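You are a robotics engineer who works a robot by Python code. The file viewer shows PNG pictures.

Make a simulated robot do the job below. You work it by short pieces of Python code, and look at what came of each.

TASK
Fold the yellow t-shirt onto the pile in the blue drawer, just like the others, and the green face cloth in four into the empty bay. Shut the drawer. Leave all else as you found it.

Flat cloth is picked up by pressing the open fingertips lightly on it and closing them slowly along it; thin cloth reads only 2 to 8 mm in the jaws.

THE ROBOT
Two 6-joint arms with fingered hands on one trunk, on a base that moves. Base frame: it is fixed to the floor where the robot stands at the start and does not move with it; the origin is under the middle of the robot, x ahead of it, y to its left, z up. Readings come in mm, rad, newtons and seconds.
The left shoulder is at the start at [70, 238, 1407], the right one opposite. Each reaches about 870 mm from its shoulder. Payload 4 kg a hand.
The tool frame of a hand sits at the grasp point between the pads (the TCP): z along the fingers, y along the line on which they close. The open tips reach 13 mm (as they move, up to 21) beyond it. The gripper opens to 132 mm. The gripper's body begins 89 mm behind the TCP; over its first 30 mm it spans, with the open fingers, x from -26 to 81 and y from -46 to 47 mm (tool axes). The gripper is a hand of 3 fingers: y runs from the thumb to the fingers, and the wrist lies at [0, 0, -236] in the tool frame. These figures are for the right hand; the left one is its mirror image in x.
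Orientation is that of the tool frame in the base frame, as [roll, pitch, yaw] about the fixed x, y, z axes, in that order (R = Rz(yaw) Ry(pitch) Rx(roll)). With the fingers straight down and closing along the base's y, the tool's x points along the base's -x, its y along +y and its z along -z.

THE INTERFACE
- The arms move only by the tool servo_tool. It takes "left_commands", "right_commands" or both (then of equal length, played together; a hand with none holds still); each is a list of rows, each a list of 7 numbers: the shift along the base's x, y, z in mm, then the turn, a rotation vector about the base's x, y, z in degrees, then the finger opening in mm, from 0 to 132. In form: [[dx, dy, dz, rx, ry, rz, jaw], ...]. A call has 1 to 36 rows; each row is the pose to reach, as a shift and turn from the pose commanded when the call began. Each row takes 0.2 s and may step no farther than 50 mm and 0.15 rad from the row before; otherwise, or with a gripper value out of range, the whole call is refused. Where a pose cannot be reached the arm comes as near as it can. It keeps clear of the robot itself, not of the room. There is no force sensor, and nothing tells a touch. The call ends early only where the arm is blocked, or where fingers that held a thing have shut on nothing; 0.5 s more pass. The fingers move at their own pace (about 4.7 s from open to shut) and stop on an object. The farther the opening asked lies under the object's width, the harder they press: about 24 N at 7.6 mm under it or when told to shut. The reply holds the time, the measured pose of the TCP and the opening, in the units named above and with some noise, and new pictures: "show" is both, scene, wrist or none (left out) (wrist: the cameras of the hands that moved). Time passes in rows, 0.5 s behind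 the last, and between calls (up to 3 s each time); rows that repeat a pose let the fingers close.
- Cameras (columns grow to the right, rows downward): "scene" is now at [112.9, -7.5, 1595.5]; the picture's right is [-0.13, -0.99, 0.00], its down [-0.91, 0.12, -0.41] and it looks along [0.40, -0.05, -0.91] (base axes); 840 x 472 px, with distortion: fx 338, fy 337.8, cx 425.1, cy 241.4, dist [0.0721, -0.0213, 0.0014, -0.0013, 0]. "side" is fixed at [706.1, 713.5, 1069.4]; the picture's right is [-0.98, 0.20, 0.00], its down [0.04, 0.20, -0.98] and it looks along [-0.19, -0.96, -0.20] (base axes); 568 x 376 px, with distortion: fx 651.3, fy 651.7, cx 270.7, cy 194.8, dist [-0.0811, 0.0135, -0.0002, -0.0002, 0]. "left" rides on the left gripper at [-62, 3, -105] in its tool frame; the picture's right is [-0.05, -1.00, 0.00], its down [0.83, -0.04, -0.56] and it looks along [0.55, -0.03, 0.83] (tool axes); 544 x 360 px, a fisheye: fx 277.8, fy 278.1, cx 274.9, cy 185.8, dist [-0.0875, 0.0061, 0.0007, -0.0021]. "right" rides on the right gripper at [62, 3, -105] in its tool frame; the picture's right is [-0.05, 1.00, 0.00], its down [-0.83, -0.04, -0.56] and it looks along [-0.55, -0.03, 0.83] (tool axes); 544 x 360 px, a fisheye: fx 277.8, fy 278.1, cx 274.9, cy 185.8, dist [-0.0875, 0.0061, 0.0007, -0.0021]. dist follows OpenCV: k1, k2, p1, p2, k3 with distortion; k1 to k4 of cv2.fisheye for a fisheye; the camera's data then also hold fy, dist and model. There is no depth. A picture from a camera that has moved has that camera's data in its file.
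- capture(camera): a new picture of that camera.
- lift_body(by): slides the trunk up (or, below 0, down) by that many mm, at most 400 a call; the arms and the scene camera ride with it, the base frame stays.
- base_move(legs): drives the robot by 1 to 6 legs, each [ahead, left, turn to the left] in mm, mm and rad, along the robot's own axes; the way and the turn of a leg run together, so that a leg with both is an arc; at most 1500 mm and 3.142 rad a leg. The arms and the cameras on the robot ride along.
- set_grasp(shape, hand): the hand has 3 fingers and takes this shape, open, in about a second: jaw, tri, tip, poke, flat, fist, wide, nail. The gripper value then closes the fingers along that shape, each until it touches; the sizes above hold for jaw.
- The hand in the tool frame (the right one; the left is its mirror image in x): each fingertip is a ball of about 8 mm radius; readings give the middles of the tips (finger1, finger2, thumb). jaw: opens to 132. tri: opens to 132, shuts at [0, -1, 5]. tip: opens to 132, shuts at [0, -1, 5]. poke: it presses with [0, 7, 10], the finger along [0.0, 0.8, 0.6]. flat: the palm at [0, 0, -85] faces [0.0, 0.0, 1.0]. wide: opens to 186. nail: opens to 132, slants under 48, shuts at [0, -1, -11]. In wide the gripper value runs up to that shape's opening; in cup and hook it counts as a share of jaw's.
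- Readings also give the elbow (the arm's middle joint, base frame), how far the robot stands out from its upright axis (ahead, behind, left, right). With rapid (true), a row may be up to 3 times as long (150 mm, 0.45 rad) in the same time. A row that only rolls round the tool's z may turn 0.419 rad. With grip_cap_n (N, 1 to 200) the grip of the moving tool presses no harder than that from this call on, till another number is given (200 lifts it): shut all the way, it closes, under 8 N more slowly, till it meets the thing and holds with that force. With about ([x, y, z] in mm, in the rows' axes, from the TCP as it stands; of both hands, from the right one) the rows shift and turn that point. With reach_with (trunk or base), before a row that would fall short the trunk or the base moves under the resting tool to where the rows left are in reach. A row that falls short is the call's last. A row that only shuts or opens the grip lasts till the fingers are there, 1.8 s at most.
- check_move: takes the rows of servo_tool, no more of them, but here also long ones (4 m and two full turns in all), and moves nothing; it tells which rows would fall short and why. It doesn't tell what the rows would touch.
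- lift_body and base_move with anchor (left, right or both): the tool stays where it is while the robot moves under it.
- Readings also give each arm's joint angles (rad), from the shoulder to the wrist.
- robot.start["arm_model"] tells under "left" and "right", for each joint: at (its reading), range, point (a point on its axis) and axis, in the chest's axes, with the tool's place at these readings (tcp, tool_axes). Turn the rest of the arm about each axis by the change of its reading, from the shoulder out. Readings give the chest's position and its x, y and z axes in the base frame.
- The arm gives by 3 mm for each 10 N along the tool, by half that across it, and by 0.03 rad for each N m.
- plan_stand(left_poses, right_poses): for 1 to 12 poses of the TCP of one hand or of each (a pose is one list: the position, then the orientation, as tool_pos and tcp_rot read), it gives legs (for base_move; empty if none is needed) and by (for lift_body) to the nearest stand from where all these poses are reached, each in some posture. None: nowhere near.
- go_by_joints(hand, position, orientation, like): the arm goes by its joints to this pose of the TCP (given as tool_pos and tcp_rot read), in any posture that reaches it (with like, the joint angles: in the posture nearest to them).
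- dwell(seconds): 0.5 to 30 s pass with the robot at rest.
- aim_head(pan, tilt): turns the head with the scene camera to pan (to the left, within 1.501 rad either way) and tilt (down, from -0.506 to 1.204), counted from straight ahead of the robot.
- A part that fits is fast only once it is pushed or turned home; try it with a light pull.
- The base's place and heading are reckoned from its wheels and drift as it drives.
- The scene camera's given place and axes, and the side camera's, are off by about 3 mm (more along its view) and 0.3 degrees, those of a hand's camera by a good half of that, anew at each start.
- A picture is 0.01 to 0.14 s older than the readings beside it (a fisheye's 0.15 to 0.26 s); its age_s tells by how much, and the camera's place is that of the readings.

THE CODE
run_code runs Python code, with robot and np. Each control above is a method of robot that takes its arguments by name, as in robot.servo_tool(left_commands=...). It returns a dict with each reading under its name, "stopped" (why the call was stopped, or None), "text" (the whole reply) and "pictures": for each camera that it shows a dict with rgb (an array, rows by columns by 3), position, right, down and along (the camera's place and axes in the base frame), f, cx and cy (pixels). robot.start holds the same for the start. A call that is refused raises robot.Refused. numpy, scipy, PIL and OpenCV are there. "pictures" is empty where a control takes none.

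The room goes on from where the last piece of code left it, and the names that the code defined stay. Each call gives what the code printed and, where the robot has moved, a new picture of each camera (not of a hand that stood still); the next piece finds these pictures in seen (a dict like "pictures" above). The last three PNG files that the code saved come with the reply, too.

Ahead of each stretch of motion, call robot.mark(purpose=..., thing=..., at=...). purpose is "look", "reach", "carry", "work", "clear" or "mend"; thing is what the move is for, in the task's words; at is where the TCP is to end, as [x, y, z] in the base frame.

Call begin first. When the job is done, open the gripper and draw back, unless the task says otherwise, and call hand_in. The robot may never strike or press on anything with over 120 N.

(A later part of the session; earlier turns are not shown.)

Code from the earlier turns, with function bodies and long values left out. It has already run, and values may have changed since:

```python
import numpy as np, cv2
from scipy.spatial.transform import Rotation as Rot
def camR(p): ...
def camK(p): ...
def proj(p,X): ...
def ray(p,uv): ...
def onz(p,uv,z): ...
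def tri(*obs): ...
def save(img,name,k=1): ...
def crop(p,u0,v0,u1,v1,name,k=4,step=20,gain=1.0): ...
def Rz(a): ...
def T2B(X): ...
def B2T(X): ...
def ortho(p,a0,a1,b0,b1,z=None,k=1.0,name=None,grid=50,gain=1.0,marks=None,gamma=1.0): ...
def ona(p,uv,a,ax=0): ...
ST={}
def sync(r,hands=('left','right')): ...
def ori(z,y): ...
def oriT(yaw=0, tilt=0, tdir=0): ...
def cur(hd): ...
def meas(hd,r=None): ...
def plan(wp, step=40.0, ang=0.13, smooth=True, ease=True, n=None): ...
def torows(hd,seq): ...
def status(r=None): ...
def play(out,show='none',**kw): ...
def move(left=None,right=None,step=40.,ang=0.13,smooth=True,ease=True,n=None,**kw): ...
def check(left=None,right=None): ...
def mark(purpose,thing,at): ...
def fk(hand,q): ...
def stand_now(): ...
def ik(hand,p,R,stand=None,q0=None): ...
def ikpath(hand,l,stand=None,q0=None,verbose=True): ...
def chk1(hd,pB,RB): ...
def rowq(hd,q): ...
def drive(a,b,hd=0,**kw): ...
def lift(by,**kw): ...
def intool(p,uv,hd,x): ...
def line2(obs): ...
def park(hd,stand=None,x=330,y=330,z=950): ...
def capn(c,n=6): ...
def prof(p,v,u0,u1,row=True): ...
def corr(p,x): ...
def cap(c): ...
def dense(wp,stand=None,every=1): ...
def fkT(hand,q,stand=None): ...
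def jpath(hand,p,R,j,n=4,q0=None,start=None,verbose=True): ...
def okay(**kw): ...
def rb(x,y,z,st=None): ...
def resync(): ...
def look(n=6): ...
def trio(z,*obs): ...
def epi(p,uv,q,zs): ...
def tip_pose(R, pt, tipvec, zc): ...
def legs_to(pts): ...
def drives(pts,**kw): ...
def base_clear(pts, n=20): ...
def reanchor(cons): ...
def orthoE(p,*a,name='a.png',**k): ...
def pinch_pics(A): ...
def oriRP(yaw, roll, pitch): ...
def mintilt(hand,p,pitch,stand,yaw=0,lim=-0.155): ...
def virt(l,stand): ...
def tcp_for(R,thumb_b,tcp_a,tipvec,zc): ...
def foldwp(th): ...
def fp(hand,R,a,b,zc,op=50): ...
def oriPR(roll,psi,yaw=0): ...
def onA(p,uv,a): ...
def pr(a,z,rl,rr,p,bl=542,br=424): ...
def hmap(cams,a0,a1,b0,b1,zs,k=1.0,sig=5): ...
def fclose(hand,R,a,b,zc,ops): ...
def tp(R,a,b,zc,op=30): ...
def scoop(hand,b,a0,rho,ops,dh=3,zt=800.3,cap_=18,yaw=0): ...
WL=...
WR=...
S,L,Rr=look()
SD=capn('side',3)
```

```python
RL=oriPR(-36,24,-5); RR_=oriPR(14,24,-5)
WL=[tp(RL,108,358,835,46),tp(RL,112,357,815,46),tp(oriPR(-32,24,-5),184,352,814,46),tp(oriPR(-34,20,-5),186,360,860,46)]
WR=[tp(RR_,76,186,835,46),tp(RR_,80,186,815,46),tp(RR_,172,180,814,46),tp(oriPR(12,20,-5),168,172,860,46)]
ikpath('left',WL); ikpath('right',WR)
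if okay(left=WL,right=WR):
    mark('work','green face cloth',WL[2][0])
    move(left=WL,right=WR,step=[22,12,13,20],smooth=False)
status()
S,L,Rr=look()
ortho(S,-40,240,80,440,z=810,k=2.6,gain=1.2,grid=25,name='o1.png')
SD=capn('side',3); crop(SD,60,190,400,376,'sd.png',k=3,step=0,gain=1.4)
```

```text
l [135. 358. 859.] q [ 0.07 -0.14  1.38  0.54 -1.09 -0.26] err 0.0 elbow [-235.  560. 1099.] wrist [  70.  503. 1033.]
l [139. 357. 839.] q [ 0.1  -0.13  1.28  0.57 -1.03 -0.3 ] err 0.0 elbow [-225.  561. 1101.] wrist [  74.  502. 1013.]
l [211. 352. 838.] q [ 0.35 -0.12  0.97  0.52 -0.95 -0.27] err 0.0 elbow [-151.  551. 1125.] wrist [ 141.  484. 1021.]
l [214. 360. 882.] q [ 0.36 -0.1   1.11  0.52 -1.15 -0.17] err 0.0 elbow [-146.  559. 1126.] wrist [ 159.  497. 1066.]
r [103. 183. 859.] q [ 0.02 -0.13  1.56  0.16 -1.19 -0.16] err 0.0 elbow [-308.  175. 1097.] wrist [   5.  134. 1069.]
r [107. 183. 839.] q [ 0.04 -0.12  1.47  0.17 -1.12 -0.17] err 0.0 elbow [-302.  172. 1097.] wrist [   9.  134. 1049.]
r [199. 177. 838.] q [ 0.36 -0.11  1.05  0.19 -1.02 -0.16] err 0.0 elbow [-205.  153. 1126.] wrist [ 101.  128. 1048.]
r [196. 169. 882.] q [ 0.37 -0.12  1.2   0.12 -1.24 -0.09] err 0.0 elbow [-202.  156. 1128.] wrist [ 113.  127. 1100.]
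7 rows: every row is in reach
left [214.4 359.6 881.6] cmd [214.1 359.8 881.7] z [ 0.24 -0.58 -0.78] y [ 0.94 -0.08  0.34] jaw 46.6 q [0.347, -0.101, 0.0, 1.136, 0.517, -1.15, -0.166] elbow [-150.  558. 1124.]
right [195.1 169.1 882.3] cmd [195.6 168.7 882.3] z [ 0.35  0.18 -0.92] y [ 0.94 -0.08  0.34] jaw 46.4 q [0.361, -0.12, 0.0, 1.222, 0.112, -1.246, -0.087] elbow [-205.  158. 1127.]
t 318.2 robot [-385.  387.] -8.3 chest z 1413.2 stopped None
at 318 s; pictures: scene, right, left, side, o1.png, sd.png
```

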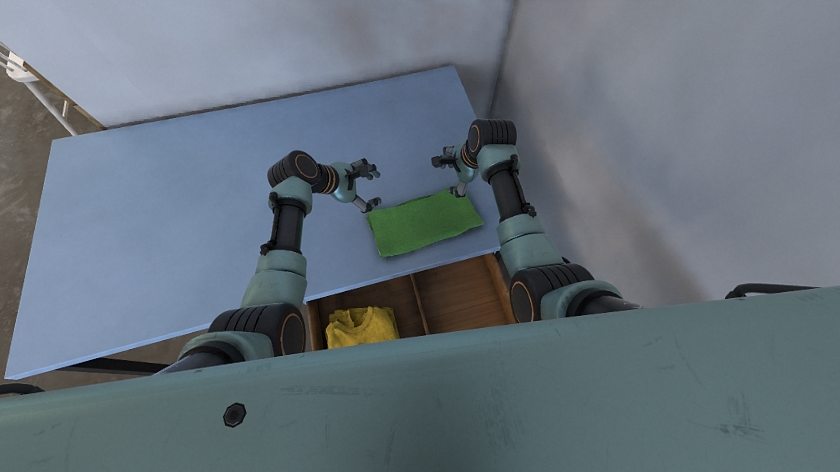

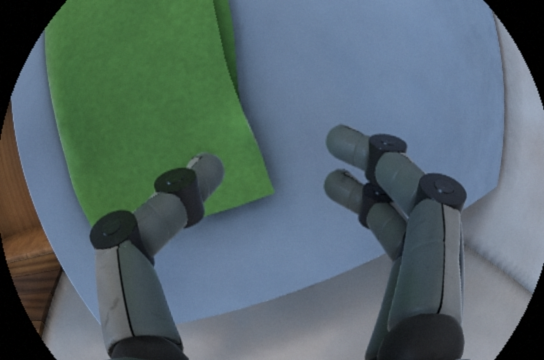

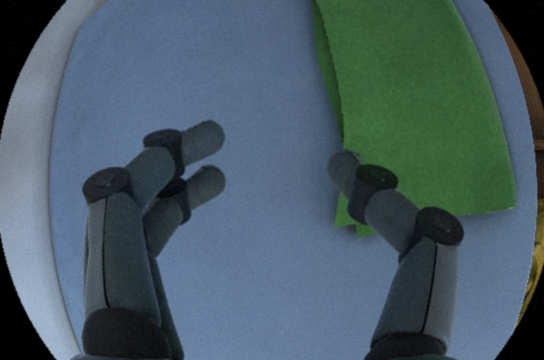

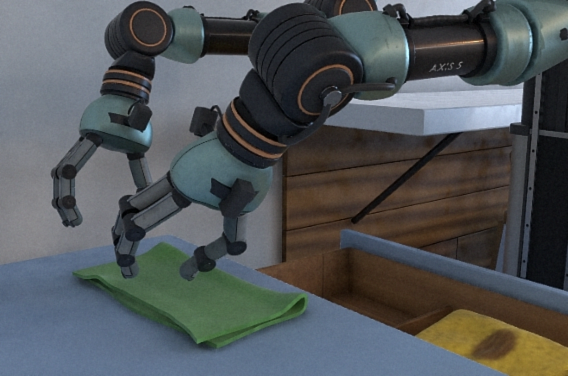

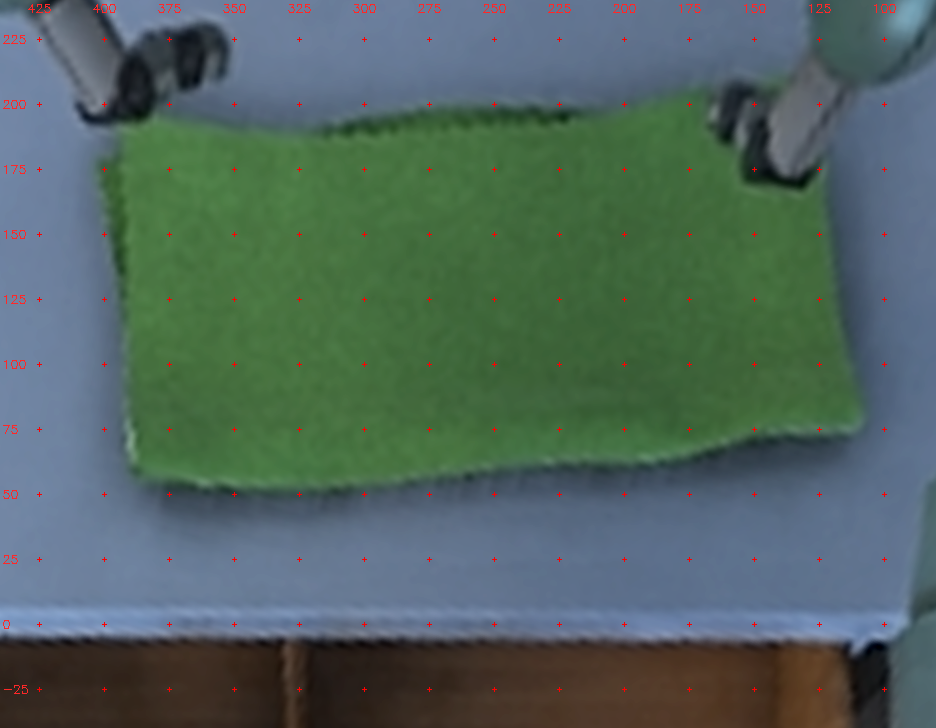

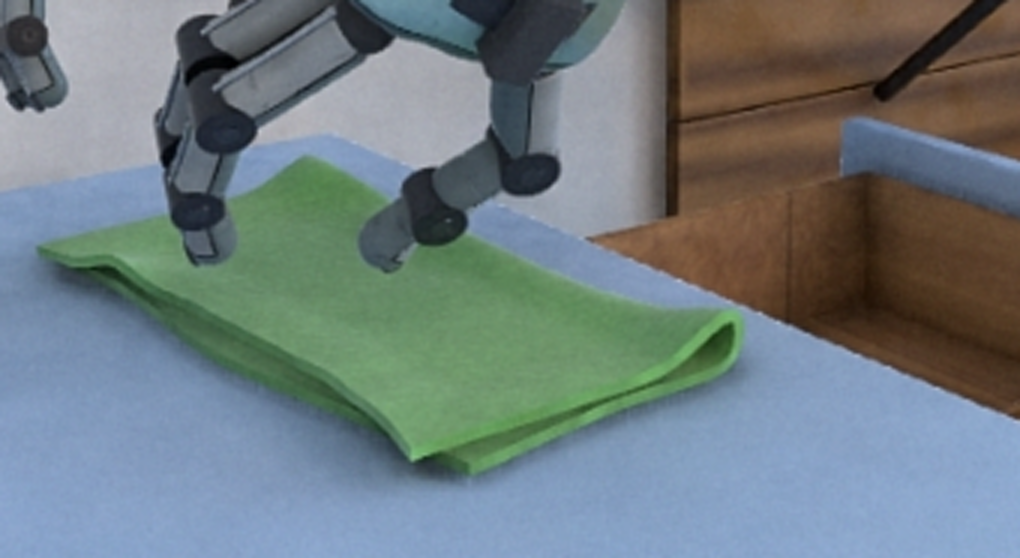

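```python
YW=93.5
def oriL(lean,yaw=YW,pit=0):
    # closing along the strip; tips lean by 'lean' towards the fingers' side (+b), by pit towards +a
    return Rz(np.radians(yaw-90))@Rot.from_euler('y',-pit,degrees=True).as_matrix()@Rot.from_euler('x',lean,degrees=True).as_matrix()@oriT(90)
print(oriL(30)[:,2],oriL(30)[:,1])
q0=[.2,-.05,0,1.4,.1,-1.4,-1.6]
for st in ((-392,625,-8,1413),(-392,600,-8,1413)):
    print(st); ikpath('right',[((128,354,860),oriL(0)),((128,354,820),oriL(0)),((129,345,870),oriL(5)),((131,315,915),oriL(12))],st,q0=q0)
for st in ((-392,430,-8,1413),(-392,387,-8,1413),(-392,387,-8,1380)):
    print(st); ikpath('right',[((138,170,915),oriL(12)),((140,150,880),oriL(32)),((140,150,835),oriL(45)),((140,150,835),oriL(45,pit=10))],st,q0=q0)
```

```text
[-0.03052427  0.4990674  -0.8660254 ] [-0.05286959  0.86441009  0.5       ]
(-392, 625, -8, 1413)
r [128 354 860] q [ 0.47 -0.08  1.04 -0.07 -1.52 -1.73] err 0.0 elbow [-184.  382. 1143.] wrist [ 128.  354. 1096.]
r [128 354 820] q [ 0.51 -0.08  0.85 -0.07 -1.36 -1.72] err 0.0 elbow [-174.  379. 1150.] wrist [ 128.  354. 1056.]
r [129 345 870] q [ 0.49 -0.03  1.05  0.06 -1.56 -1.76] err 0.0 elbow [-182.  364. 1145.] wrist [ 130.  325. 1106.]
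r [131 315 915] q [ 0.53  0.09  1.11  0.28 -1.69 -1.79] err 0.0 elbow [-177.  325. 1154.] wrist [ 134.  266. 1146.]
(-392, 600, -8, 1413)
r [128 354 860] q [ 0.47 -0.13  1.04 -0.12 -1.52 -1.71] err 0.0 elbow [-185.  373. 1144.] wrist [ 128.  354. 1096.]
r [128 354 820] q [ 0.51 -0.12  0.85 -0.11 -1.36 -1.69] err 0.0 elbow [-174.  368. 1150.] wrist [ 128.  354. 1056.]
r [129 345 870] q [ 0.48 -0.08  1.06  0.02 -1.56 -1.74] err 0.0 elbow [-183.  355. 1144.] wrist [ 130.  325. 1106.]
r [131 315 915] q [ 0.51  0.04  1.14  0.24 -1.7  -1.77] err 0.0 elbow [-179.  317. 1150.] wrist [ 134.  266. 1146.]
(-392, 430, -8, 1413)
r [138 170 915] q [ 0.53 -0.01  1.12  0.2  -1.69 -1.75] err 0.0 elbow [-173.  163. 1152.] wrist [ 141.  121. 1146.]
r [140 150 880] q [ 0.72  0.15  0.57  0.64 -1.51 -1.99] err 0.0 elbow [-136.  107. 1195.] wrist [ 148.   25. 1081.]
r [140 150 835] q [ 0.81  0.18  0.19  0.85 -1.32 -2.24] err 30.5 elbow [-120.   93. 1218.] wrist [ 115.    2. 1026.]
r [140 150 835] q [ 0.78  0.2   0.19  0.95 -1.27 -2.41] err 18.1 elbow [-127.   89. 1212.] wrist [ 101.   -6. 1014.]
(-392, 387, -8, 1413)
r [138 170 915] q [ 0.51 -0.1   1.14  0.12 -1.68 -1.71] err 0.0 elbow [-175.  149. 1150.] wrist [ 141.  121. 1146.]
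r [140 150 880] q [ 0.65  0.08  0.7   0.6  -1.52 -1.91] err 0.0 elbow [-148.   87. 1177.] wrist [ 148.   25. 1081.]
r [140 150 835] q [ 0.81  0.12  0.19  0.84 -1.3  -2.2 ] err 23.1 elbow [-116.   68. 1215.] wrist [ 123.   -4. 1020.]
r [140 150 835] q [ 0.78  0.14  0.19  0.94 -1.25 -2.38] err 10.3 elbow [-123.   64. 1209.] wrist [ 110.  -12. 1008.]
(-392, 387, -8, 1380)
r [138 170 915] q [ 0.51 -0.11  1.24  0.12 -1.78 -1.69] err 0.0 elbow [-173.  151. 1118.] wrist [ 141.  121. 1146.]
r [140 150 880] q [ 0.6   0.08  0.88  0.61 -1.64 -1.83] err 0.0 elbow [-158.   87. 1135.] wrist [ 148.   25. 1081.]
r [140 150 835] q [ 0.85  0.13  0.19  0.83 -1.39 -2.18] err 10.0 elbow [-108.   65. 1194.] wrist [ 138.  -12. 1010.]
r [140 150 835] q [ 0.7   0.15  0.44  0.93 -1.4  -2.24] err 0.0 elbow [-141.   63. 1157.] wrist [ 121.  -19. 1000.]
at 318 s; pictures: none, as the robot has not moved
```

```python
stN=(-392,600,-8,1353)
WR=virt([((128,354,866),oriL(0),46)],stN)
WL=virt([((40,745,905),oriPR(-12,8,-8),46)],stN)
ikpath('left',WL); ikpath('right',WR)
if okay(left=WL,right=WR):
    mark('reach','green face cloth',(128,354,820))
    move(left=WL,right=WR,step=30,ang=0.14)
    r=drive(-392,600,-8); resync()
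    lift(-60); resync()
S,L,Rr=look()
save(np.hstack([ortho(S,-10,240,80,440,z=811,k=2.2,gain=1.2,grid=25),ortho(Rr,-10,240,240,460,z=811,k=2.2,gain=1.2,grid=25)]),'o1.png')
```

```text
l [ 52. 527. 965.] q [-0.07  0.08  2.06  0.3  -1.84  0.1 ] err 0.0 elbow [-268.  633. 1093.] wrist [  27.  581. 1194.]
r [138. 136. 926.] q [ 0.45 -0.15  1.27 -0.14 -1.73 -1.73] err 0.0 elbow [-177.  163. 1143.] wrist [ 138.  136. 1163.]
15 rows: every row is in reach
left [ 44.1 747.1 965.1] cmd [ 44.1 747.1 965.1] z [ 0.1  -0.23 -0.97] y [ 0.98 -0.14  0.14] jaw 46.6 q [-0.072, 0.08, 0.0, 2.068, 0.3, -1.838, 0.099] elbow [-278.  853. 1093.]
right [130.2 356.2 927.3] cmd [130.2 356.2 927.3] z [-0.  0. -1.] y [-0.06  1.    0.  ] jaw 46.4 q [0.45, -0.152, 0.0, 1.285, -0.134, -1.737, -1.726] elbow [-187.  382. 1141.]
t 323.6 robot [-392.  603.] -8.0 chest z 1413.3 stopped None
resync left [ 0.9 -0.   0.1] 0.1
resync right [-0.2  0.2 -0.1] 0.13
left [ 44.6 745.8 906. ] cmd [ 44.6 745.8 906. ] z [ 0.11 -0.23 -0.97] y [ 0.98 -0.14  0.14] jaw 46.6 q [-0.07, 0.08, 0.0, 2.07, 0.3, -1.84, 0.099] elbow [-278.  853. 1033.]
right [130.2 355.1 867.7] cmd [130.2 355.1 867.7] z [-0.  0. -1.] y [-0.06  1.    0.  ] jaw 46.4 q [0.45, -0.152, 0.0, 1.286, -0.134, -1.74, -1.726] elbow [-187.  382. 1082.]
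t 324.9 robot [-392.  603.] -8.0 chest z 1353.2 stopped None
resync left [ 0.9 -0.1  0.1] 0.07
resync right [-0.1  0.3  0.1] 0.1
at 325 s; pictures: scene, right, left, side, o1.png
```

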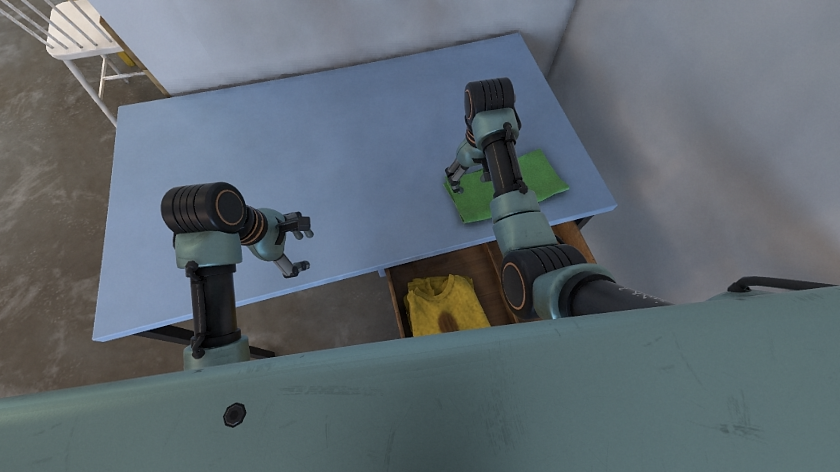

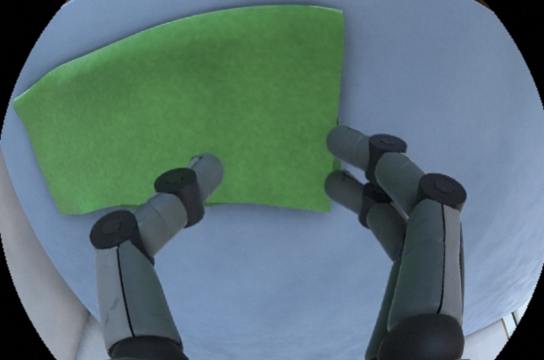

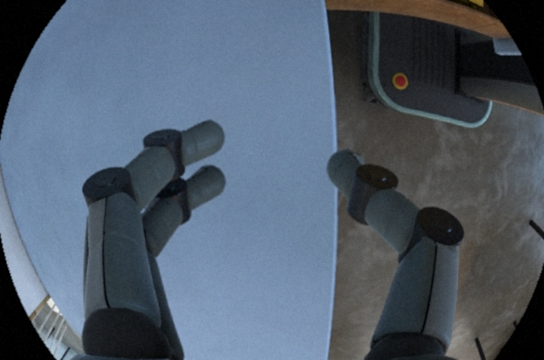

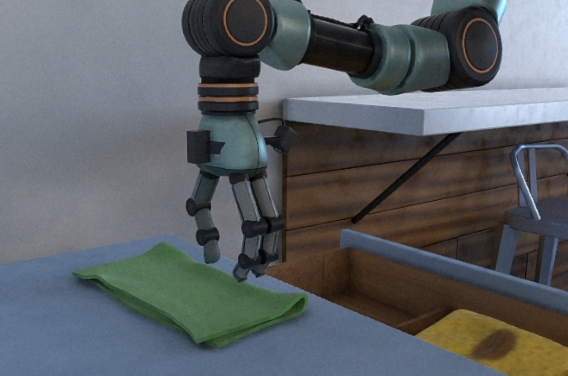

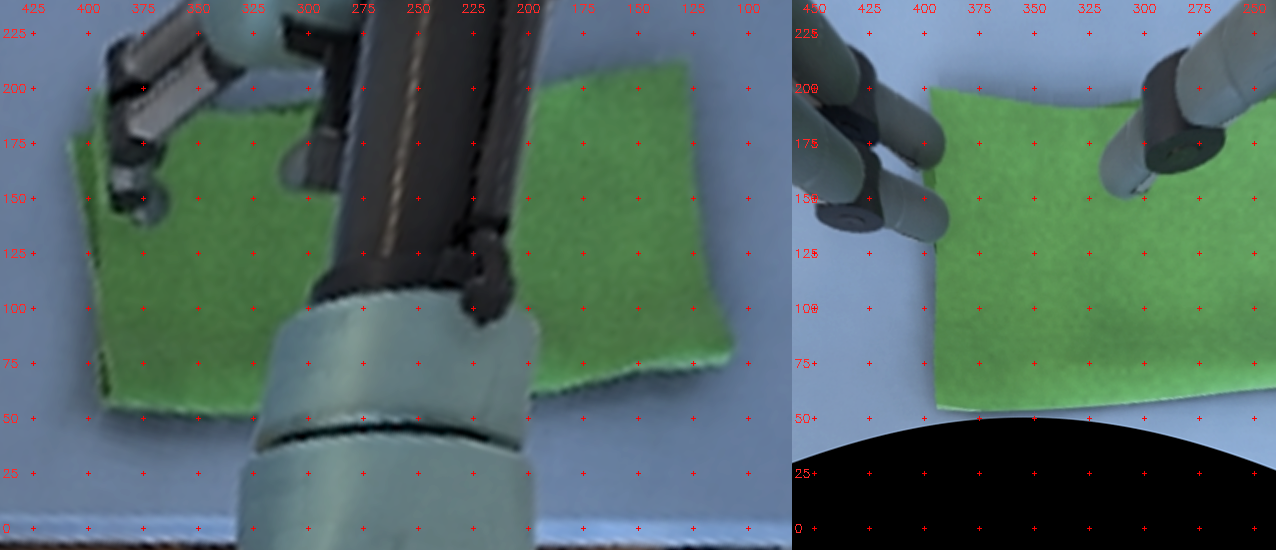

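```python
R0=oriL(0); p0=np.array([128,360,820.5])
move(right=[(p0+[0,-1,14],R0,46),(p0,R0,46)],step=[16,7])
status()
play({'right':[(p0,R0,j) for j in (41,36,31,26,21,16,11,0,0,0,0)]})
status(); print(ST['r']['right_fingertips'])
S,L,Rr=look()
save(Rr['rgb'],'lr.png',2)
SD=capn('side',3); crop(SD,60,190,400,376,'sd.png',k=3,step=0,gain=1.4)
```

```text
left [ 44.2 745.6 905.5] cmd [ 45.4 745.3 906.1] z [ 0.11 -0.23 -0.97] y [ 0.98 -0.14  0.14] jaw 46.6 q [-0.07, 0.08, 0.0, 2.066, 0.3, -1.838, 0.099] elbow [-278.  853. 1033.]
right [128.1 359.3 820.6] cmd [128.  360.  820.5] z [-0.  0. -1.] y [-0.06  1.    0.  ] jaw 46.4 q [0.445, -0.148, 0.0, 1.145, -0.131, -1.595, -1.717] elbow [-188.  381. 1080.]
t 326.6 robot [-392.  603.] -8.0 chest z 1353.3 stopped None
left [ 44.4 745.8 905.4] cmd [ 45.4 745.3 906.1] z [ 0.11 -0.23 -0.97] y [ 0.98 -0.14  0.14] jaw 46.6 q [-0.07, 0.08, 0.0, 2.066, 0.3, -1.838, 0.099] elbow [-278.  853. 1033.]
right [128.1 359.7 820.2] cmd [128.  360.  820.5] z [-0.  0. -1.] y [-0.06  1.    0.  ] jaw 14.1 q [0.445, -0.148, 0.0, 1.145, -0.131, -1.595, -1.717] elbow [-188.  381. 1080.]
t 329.4 robot [-392.  603.] -8.0 chest z 1353.2 stopped None
[[12.1, 11.5, 3.7], [-11.9, 10.7, 3.8], [-0.4, -10.4, 1.5]]
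at 329 s; pictures: scene, right, side, lr.png, sd.png
```

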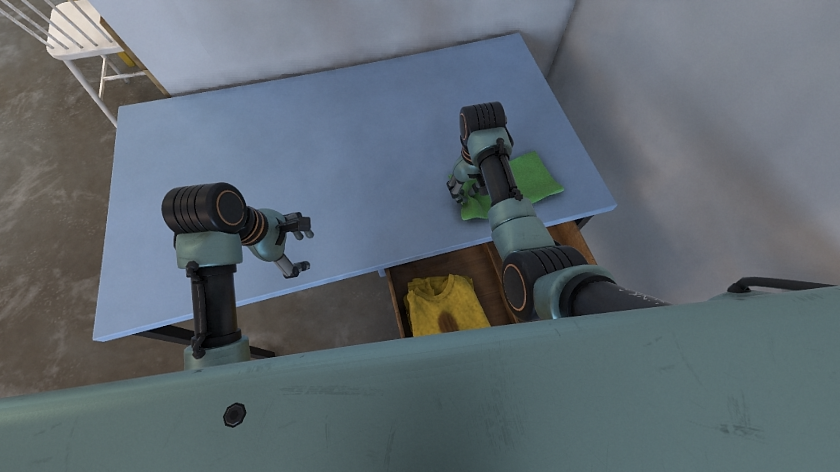

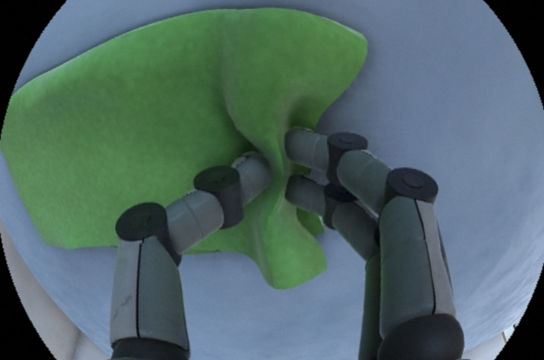

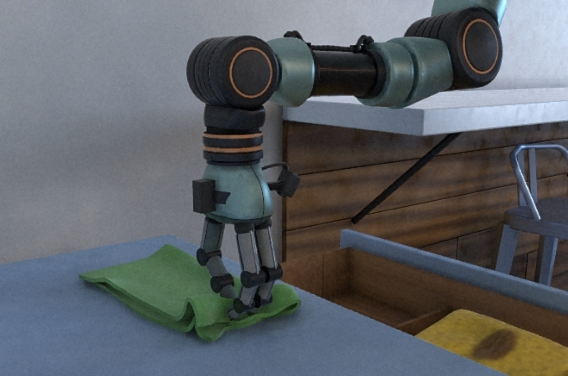

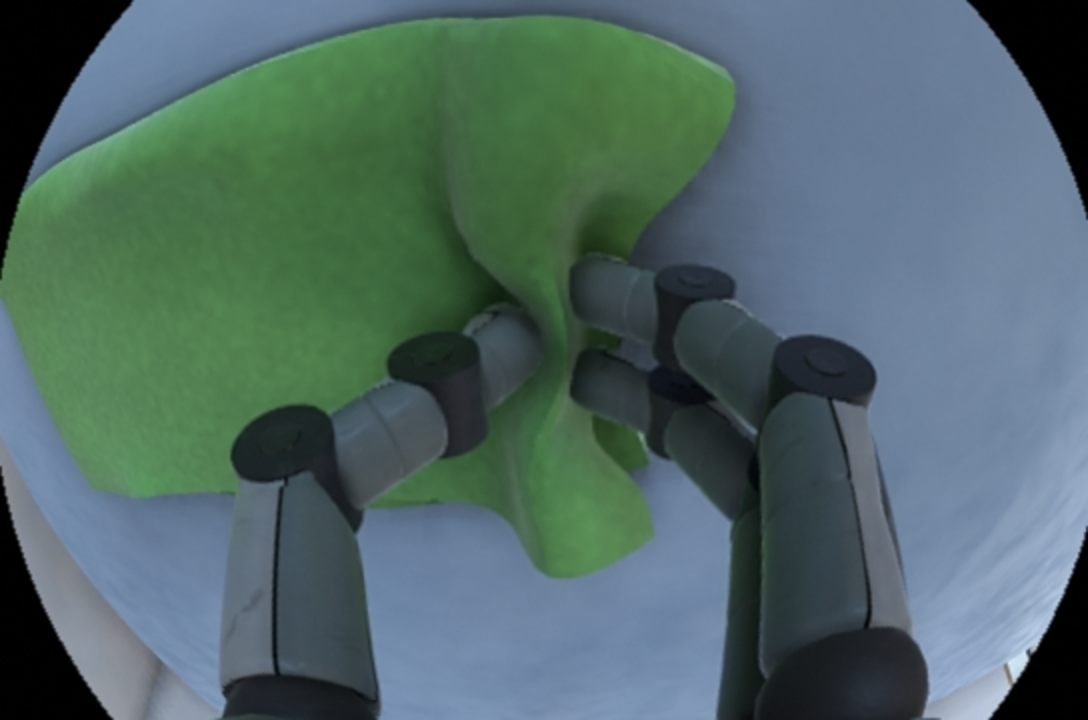

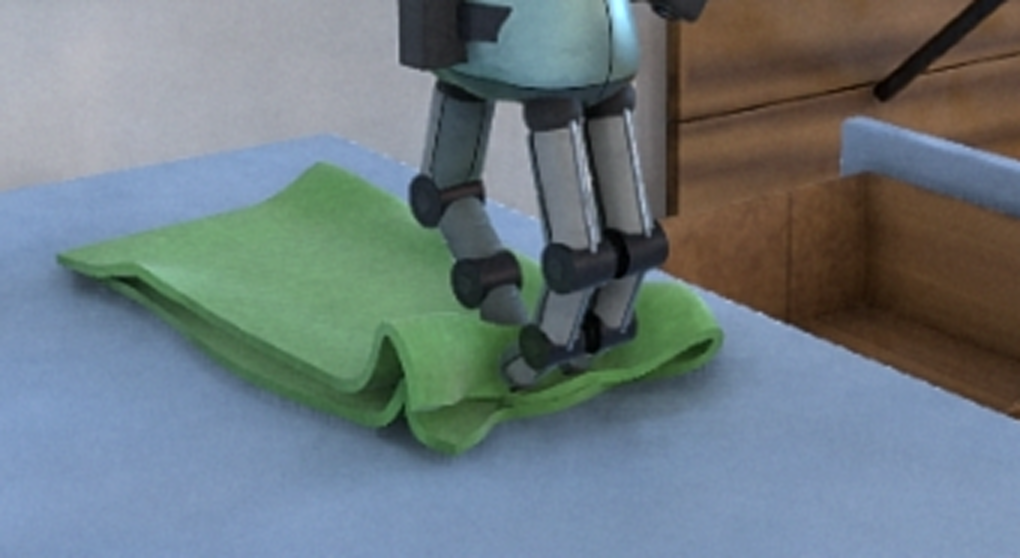

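```python
WR=[((128,355,860),oriL(4),0),((130,327,901),oriL(12),0)]
ikpath('right',WR)
if okay(right=WR):
    mark('work','green face cloth',(140,170,835))
    move(right=WR,step=[16,20])
    r=drive(-390,492,-8); resync()
print(ST['r']['right_fingertips'])
S,L,Rr=look()
save(np.hstack([ortho(S,-10,240,80,440,z=811,k=2.2,gain=1.2,grid=25),ortho(Rr,-10,240,80,330,z=811,k=2.2,gain=1.2,grid=25)]),'o1.png')
SD=capn('side',3); crop(SD,40,150,380,376,'sd.png',k=3,step=0,gain=1.4)
```

```text
r [128 355 860] q [ 0.45 -0.11  1.25 -0.03 -1.72 -1.73] err 0.0 elbow [-186.  369. 1081.] wrist [ 129.  339. 1096.]
r [130 327 901] q [ 0.51  0.03  1.29  0.24 -1.84 -1.73] err 0.0 elbow [-177.  325. 1089.] wrist [ 133.  278. 1132.]
4 rows: every row is in reach
left [ 46.4 632.1 905.5] cmd [ 46.4 632.1 905.5] z [ 0.1  -0.23 -0.97] y [ 0.98 -0.15  0.14] jaw 46.6 q [-0.072, 0.08, 0.0, 2.068, 0.3, -1.84, 0.099] elbow [-276.  739. 1033.]
right [130.8 212.4 900.4] cmd [130.8 212.4 900.4] z [-0.01  0.21 -0.98] y [-0.06  0.98  0.21] jaw 11.2 q [0.503, 0.023, 0.0, 1.309, 0.236, -1.848, -1.73] elbow [-179.  212. 1087.]
t 333.0 robot [-394.  489.] -8.6 chest z 1353.2 stopped None
resync left [0.6 0.6 0.1] 0.04
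resync right [-0.7  1.4  0.3] 0.04
[[12.1, 12.6, 3.8], [-11.9, 10.7, 3.8], [0.2, -9.1, 2.7]]
at 333 s; pictures: scene, right, left, side, o1.png, sd.png
```

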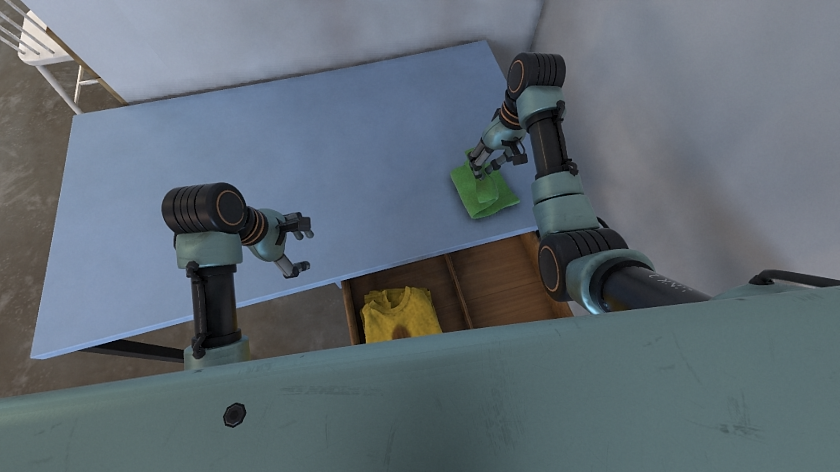

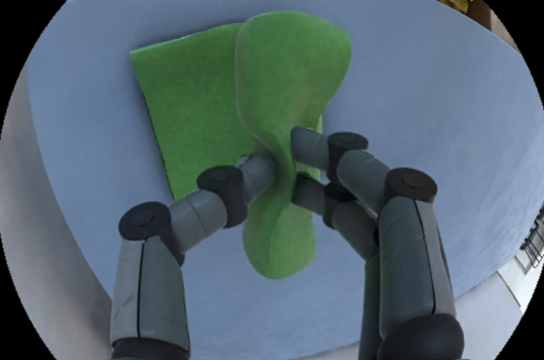

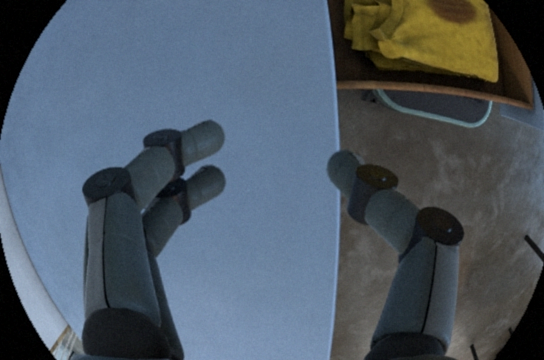

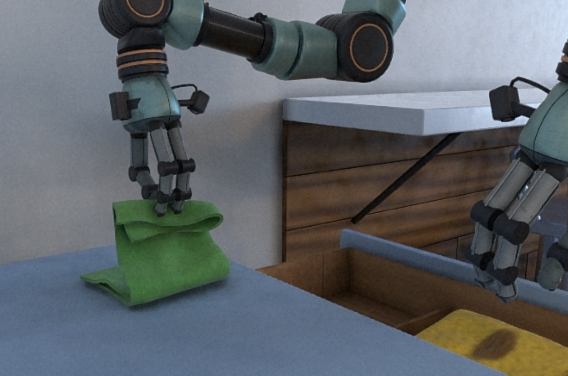

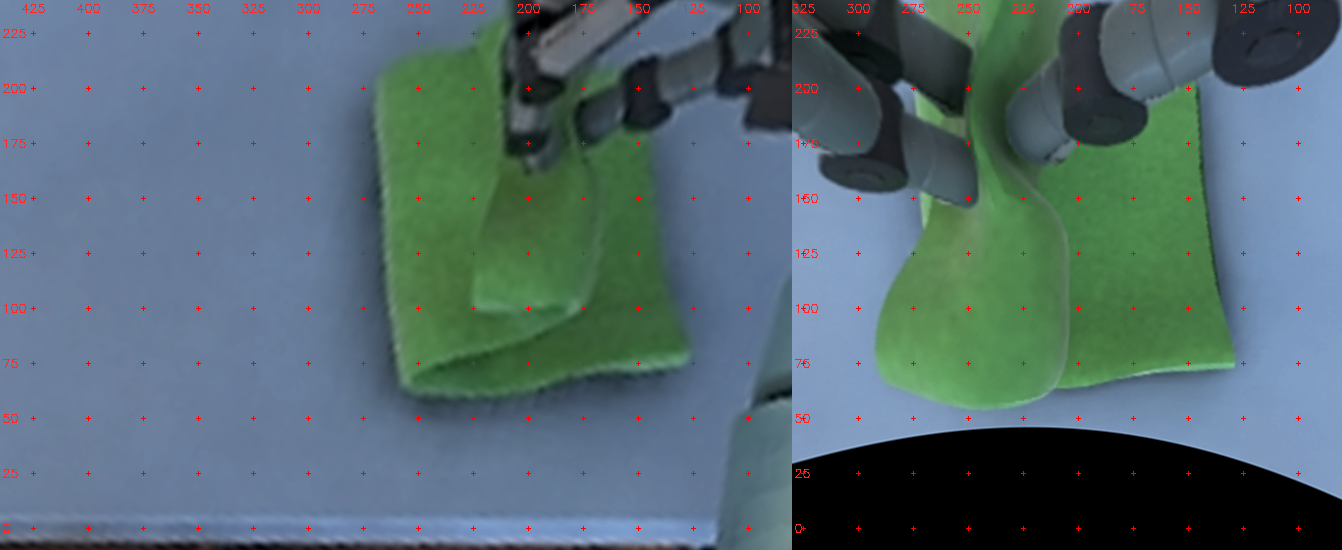

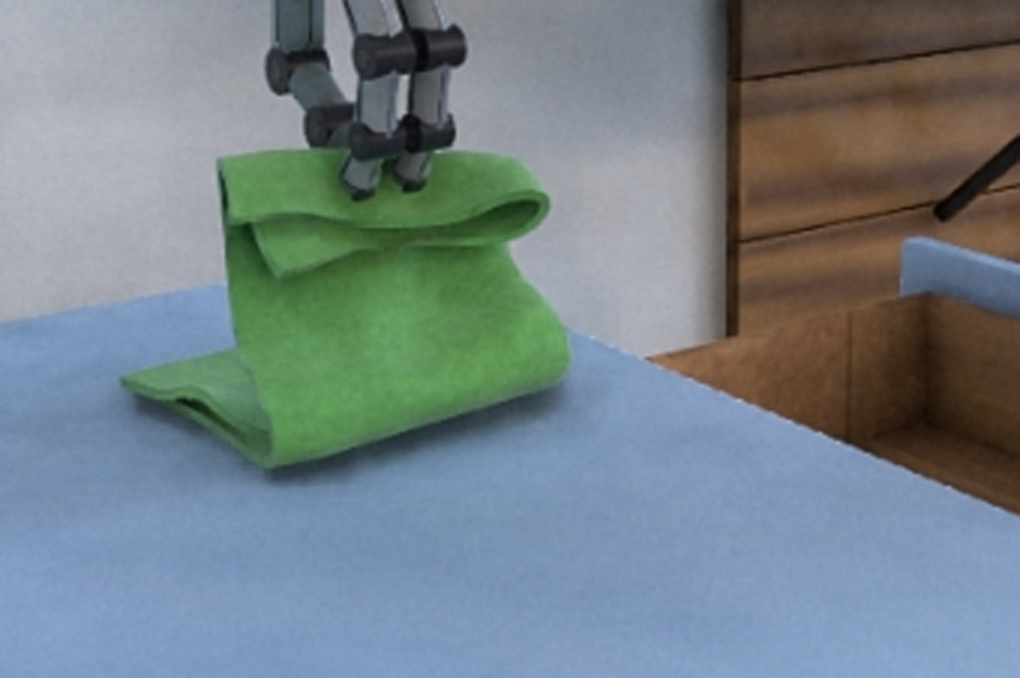

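```python
WR=[((136,191,874),oriL(30,pit=3),0),((141,176,838),oriL(48,pit=6),0)]
ikpath('right',WR)
if okay(right=WR):
    move(right=WR,step=[16,12],ang=0.12)
status()
S,L,Rr=look()
save(np.hstack([ortho(S,-10,240,80,330,z=815,k=2.4,gain=1.2,grid=25),ortho(Rr,-10,240,80,330,z=815,k=2.4,gain=1.2,grid=25)]),'o1.png')
SD=capn('side',3); crop(SD,40,150,300,340,'sd.png',k=4,step=0,gain=1.4)
```

```text
r [136 191 874] q [ 0.57  0.19  0.99  0.67 -1.69 -1.87] err 0.0 elbow [-172.  156. 1106.] wrist [ 133.   72. 1078.]
r [141 176 838] q [ 0.87  0.26  0.19  0.94 -1.48 -2.33] err 11.6 elbow [-116.  125. 1178.] wrist [ 122.    7. 1004.]
6 rows: right hand would fall short: row 6 (row 6: the arm is stretched; short by 9.0 mm and 0.07 rad; the last pose is in reach with the trunk moved by -150.0 mm; with reach_with the robot looks for a place from which the rows are in reach)
left [ 46.4 632.1 905.5] cmd [ 47.1 632.4 905.6] z [ 0.1  -0.23 -0.97] y [ 0.98 -0.15  0.14] jaw 46.6 q [-0.072, 0.08, 0.0, 2.068, 0.3, -1.84, 0.099] elbow [-276.  739. 1033.]
right [130.8 212.4 900.4] cmd [130.7 214.  900.7] z [-0.01  0.21 -0.98] y [-0.06  0.98  0.21] jaw 11.2 q [0.503, 0.023, 0.0, 1.309, 0.236, -1.848, -1.73] elbow [-179.  212. 1087.]
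t 333.0 robot [-394.  489.] -8.6 chest z 1353.2 stopped None
at 333 s; pictures: scene, side, o1.png, sd.png
```

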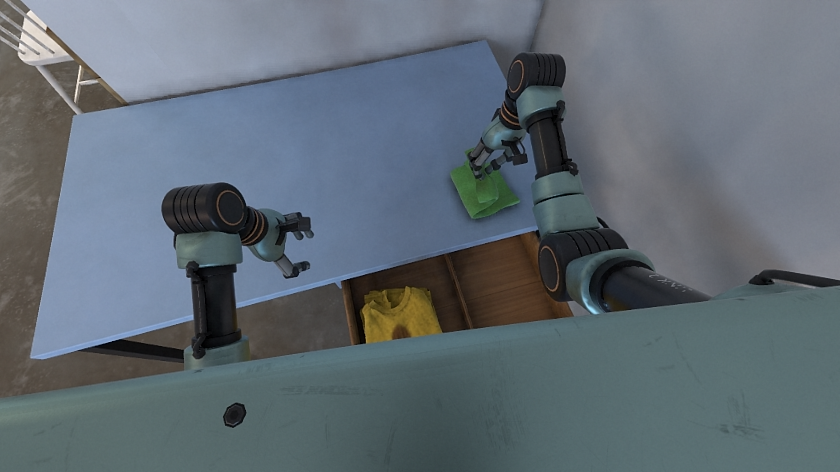

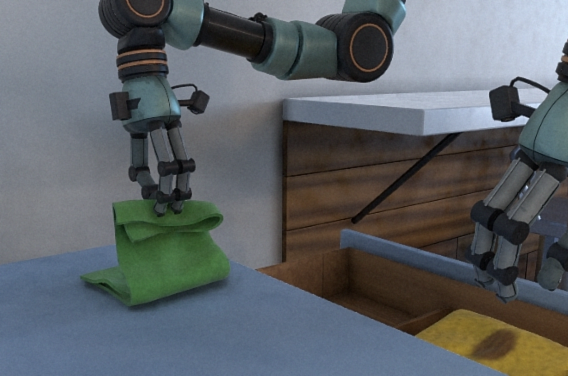

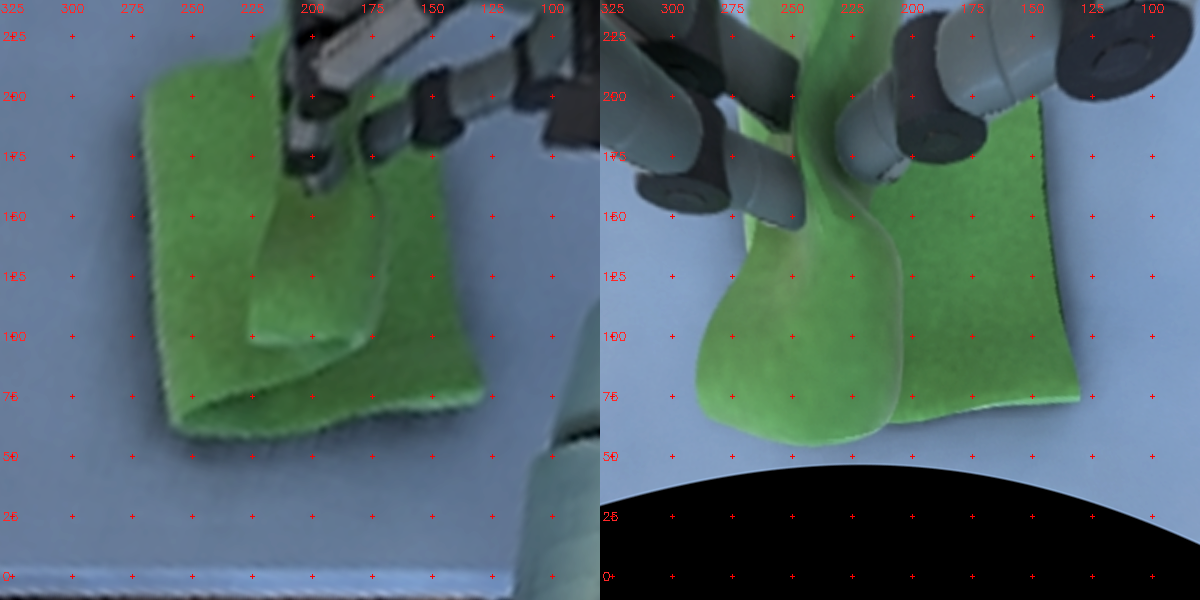

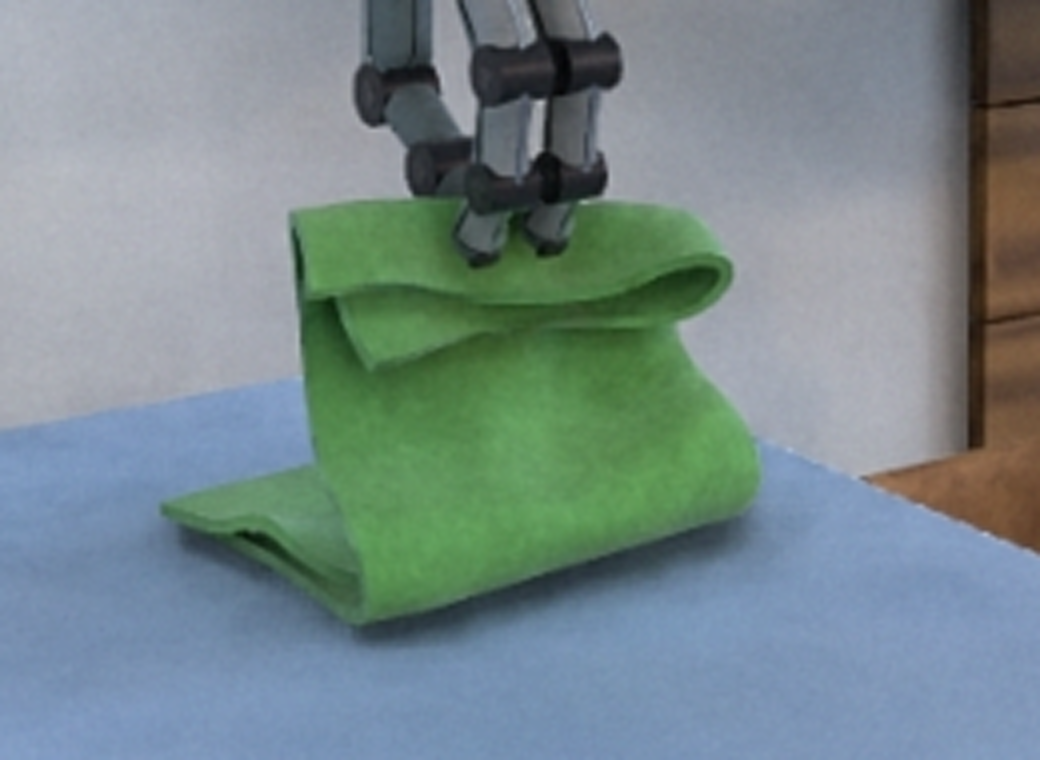

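```python
WR=[((136,193,873),oriL(29,pit=7),0),((141,178,839),oriL(44,pit=16),0)]
ikpath('right',WR)
if okay(right=WR):
    move(right=WR,step=[16,12],ang=0.12)
status()
S,L,Rr=look()
save(np.hstack([ortho(S,-10,240,80,330,z=815,k=2.4,gain=1.2,grid=25),ortho(Rr,-10,240,80,330,z=815,k=2.4,gain=1.2,grid=25)]),'o1.png')
SD=capn('side',3); crop(SD,40,150,300,340,'sd.png',k=4,step=0,gain=1.4)
```

```text
r [136 193 873] q [ 0.51  0.19  1.09  0.69 -1.65 -1.87] err 0.0 elbow [-188.  157. 1094.] wrist [ 118.   77. 1078.]
r [141 178 839] q [ 0.64  0.27  0.6   1.03 -1.48 -2.3 ] err 0.0 elbow [-164.  128. 1124.] wrist [ 104.   11. 1003.]
6 rows: every row is in reach
left [ 46.1 632.2 905.6] cmd [ 47.1 632.4 905.6] z [ 0.1  -0.23 -0.97] y [ 0.98 -0.15  0.14] jaw 46.6 q [-0.072, 0.08, 0.0, 2.068, 0.3, -1.838, 0.099] elbow [-276.  740. 1033.]
right [141.1 175.8 838.4] cmd [141. 178. 839.] z [ 0.16  0.71 -0.69] y [-0.23  0.71  0.67] jaw 10.0 q [0.621, 0.284, 0.0, 0.632, 1.038, -1.487, -2.285] elbow [-168.  126. 1121.]
t 335.0 robot [-394.  489.] -8.5 chest z 1353.3 stopped None
at 335 s; pictures: scene, right, side, o1.png, sd.png
```

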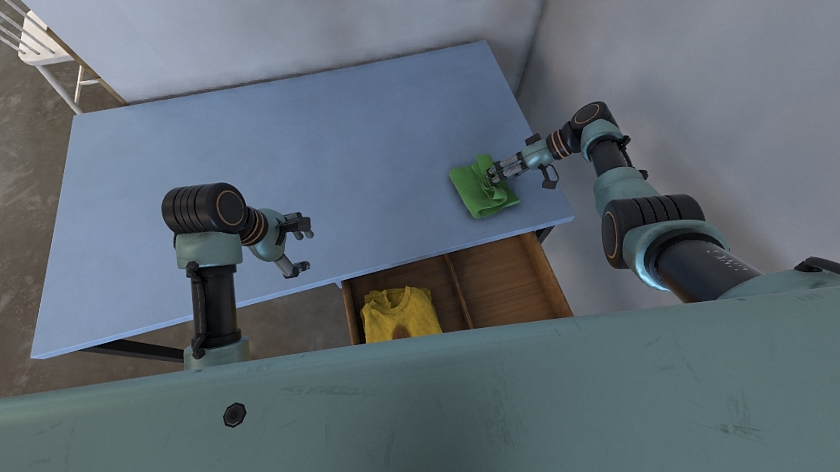

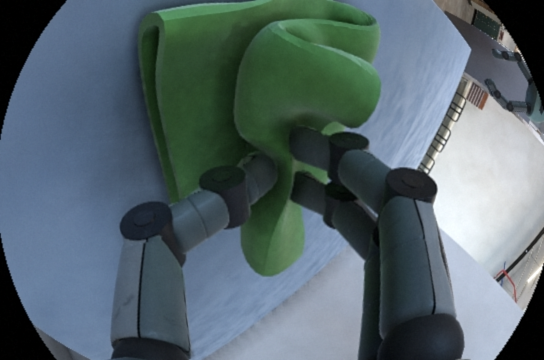

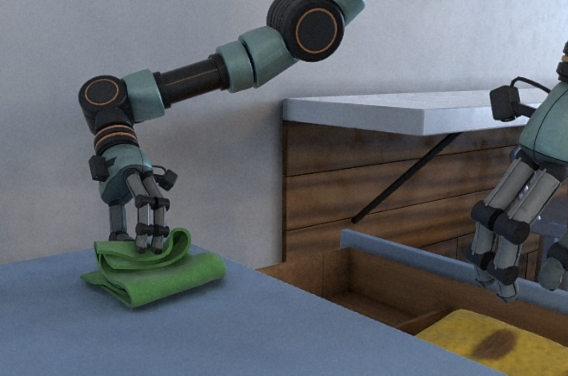

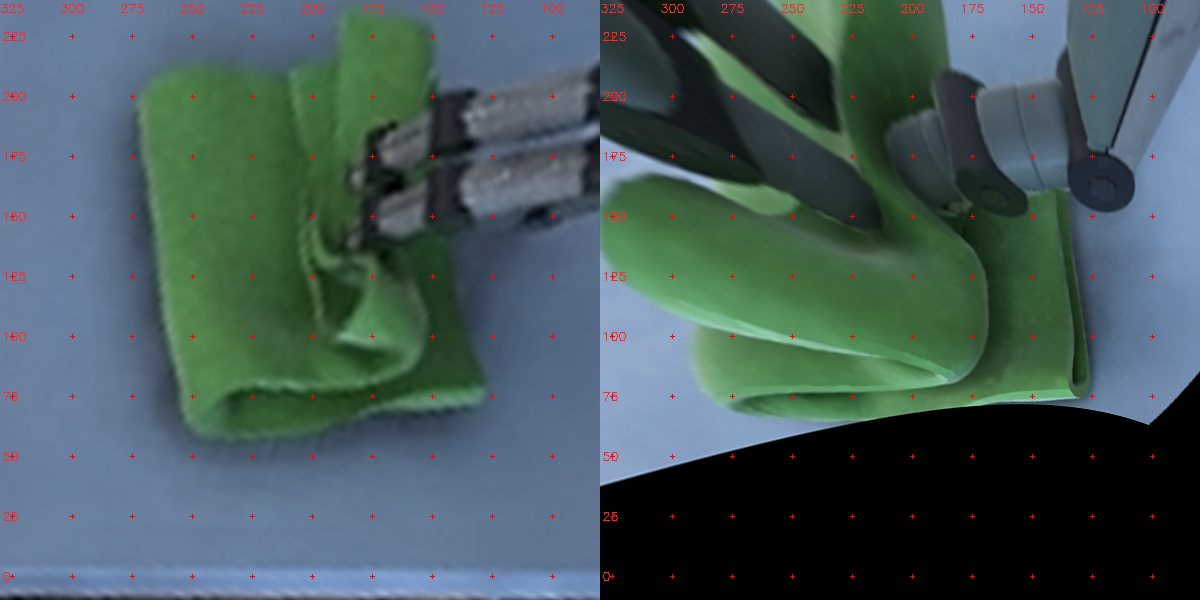

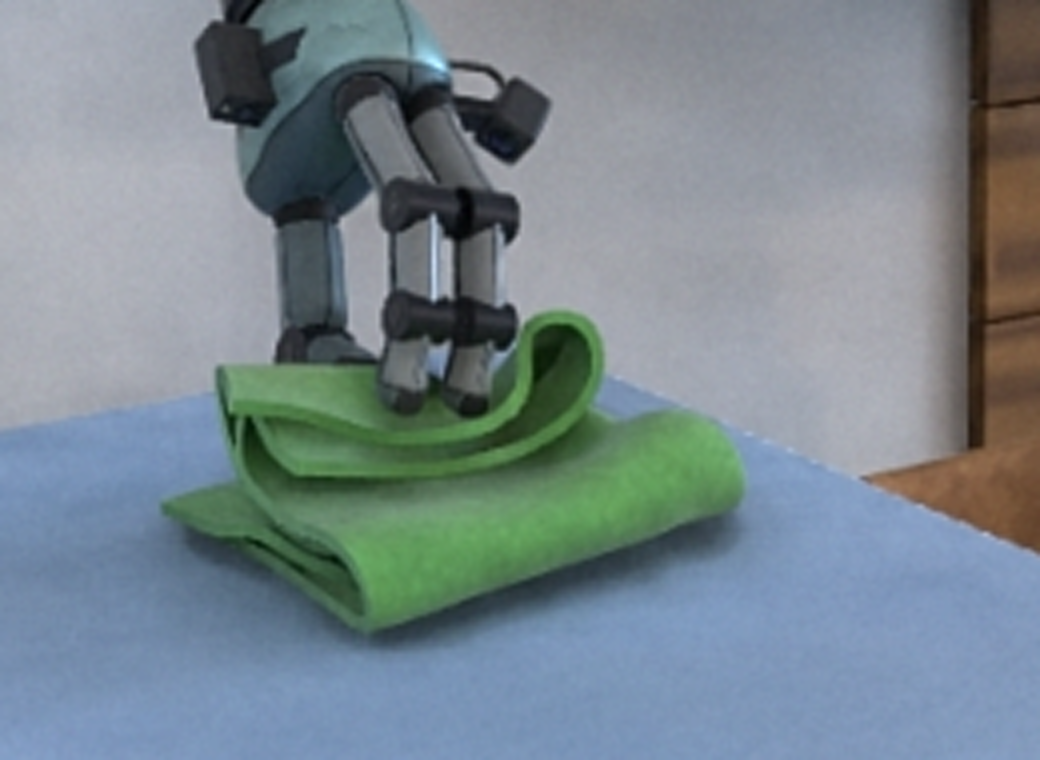

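```python
p,R,_=cur('right')
W1=[(p+R[:,1]*12,R,36),(p+R[:,1]*22,R,68)]
W2=[(p+[-10,-22,42],oriL(36,pit=16),72),(p+[-25,-20,85],oriL(22,pit=14),72)]
ikpath('right',W1+W2)
if okay(right=W1+W2):
    mark('clear','green face cloth',W2[-1][0])
    play({'right':[W1[0],W1[1],W1[1],W1[1]]})
    move(right=W2,step=[14,20])
status()
S,L,Rr=look()
save(np.hstack([ortho(S,-10,240,80,330,z=820,k=2.4,gain=1.2,grid=25),ortho(Rr,-10,240,80,330,z=820,k=2.4,gain=1.2,grid=25)]),'o1.png')
SD=capn('side',3); crop(SD,40,150,300,340,'sd.png',k=4,step=0,gain=1.4)
```

```text
r [138. 186. 847.] q [ 0.58  0.27  0.73  1.03 -1.51 -2.23] err 0.0 elbow [-177.  131. 1112.] wrist [ 101.   20. 1011.]
r [136. 194. 854.] q [ 0.54  0.27  0.82  1.03 -1.52 -2.18] err 0.0 elbow [-186.  133. 1105.] wrist [  99.   27. 1017.]
r [131. 156. 881.] q [ 0.47  0.33  1.07  0.98 -1.57 -2.03] err 0.0 elbow [-211.  117. 1097.] wrist [  87.   14. 1065.]
r [116. 158. 924.] q [ 0.36  0.3   1.48  0.73 -1.69 -1.77] err 0.0 elbow [-236.  130. 1078.] wrist [  69.   66. 1137.]
5 rows: every row is in reach
left [ 46.3 632.5 905.4] cmd [ 47.1 632.4 905.6] z [ 0.1  -0.23 -0.97] y [ 0.98 -0.15  0.14] jaw 46.6 q [-0.07, 0.08, 0.0, 2.066, 0.3, -1.838, 0.099] elbow [-276.  740. 1033.]
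right [116.4 156.6 923.6] cmd [116. 158. 924.] z [ 0.21  0.39 -0.9 ] y [-0.14  0.92  0.36] jaw 71.4 q [0.349, 0.318, 0.0, 1.499, 0.744, -1.684, -1.761] elbow [-240.  128. 1078.]
t 337.9 robot [-394.  489.] -8.5 chest z 1353.2 stopped None
at 338 s; pictures: scene, right, side, o1.png, sd.png
```

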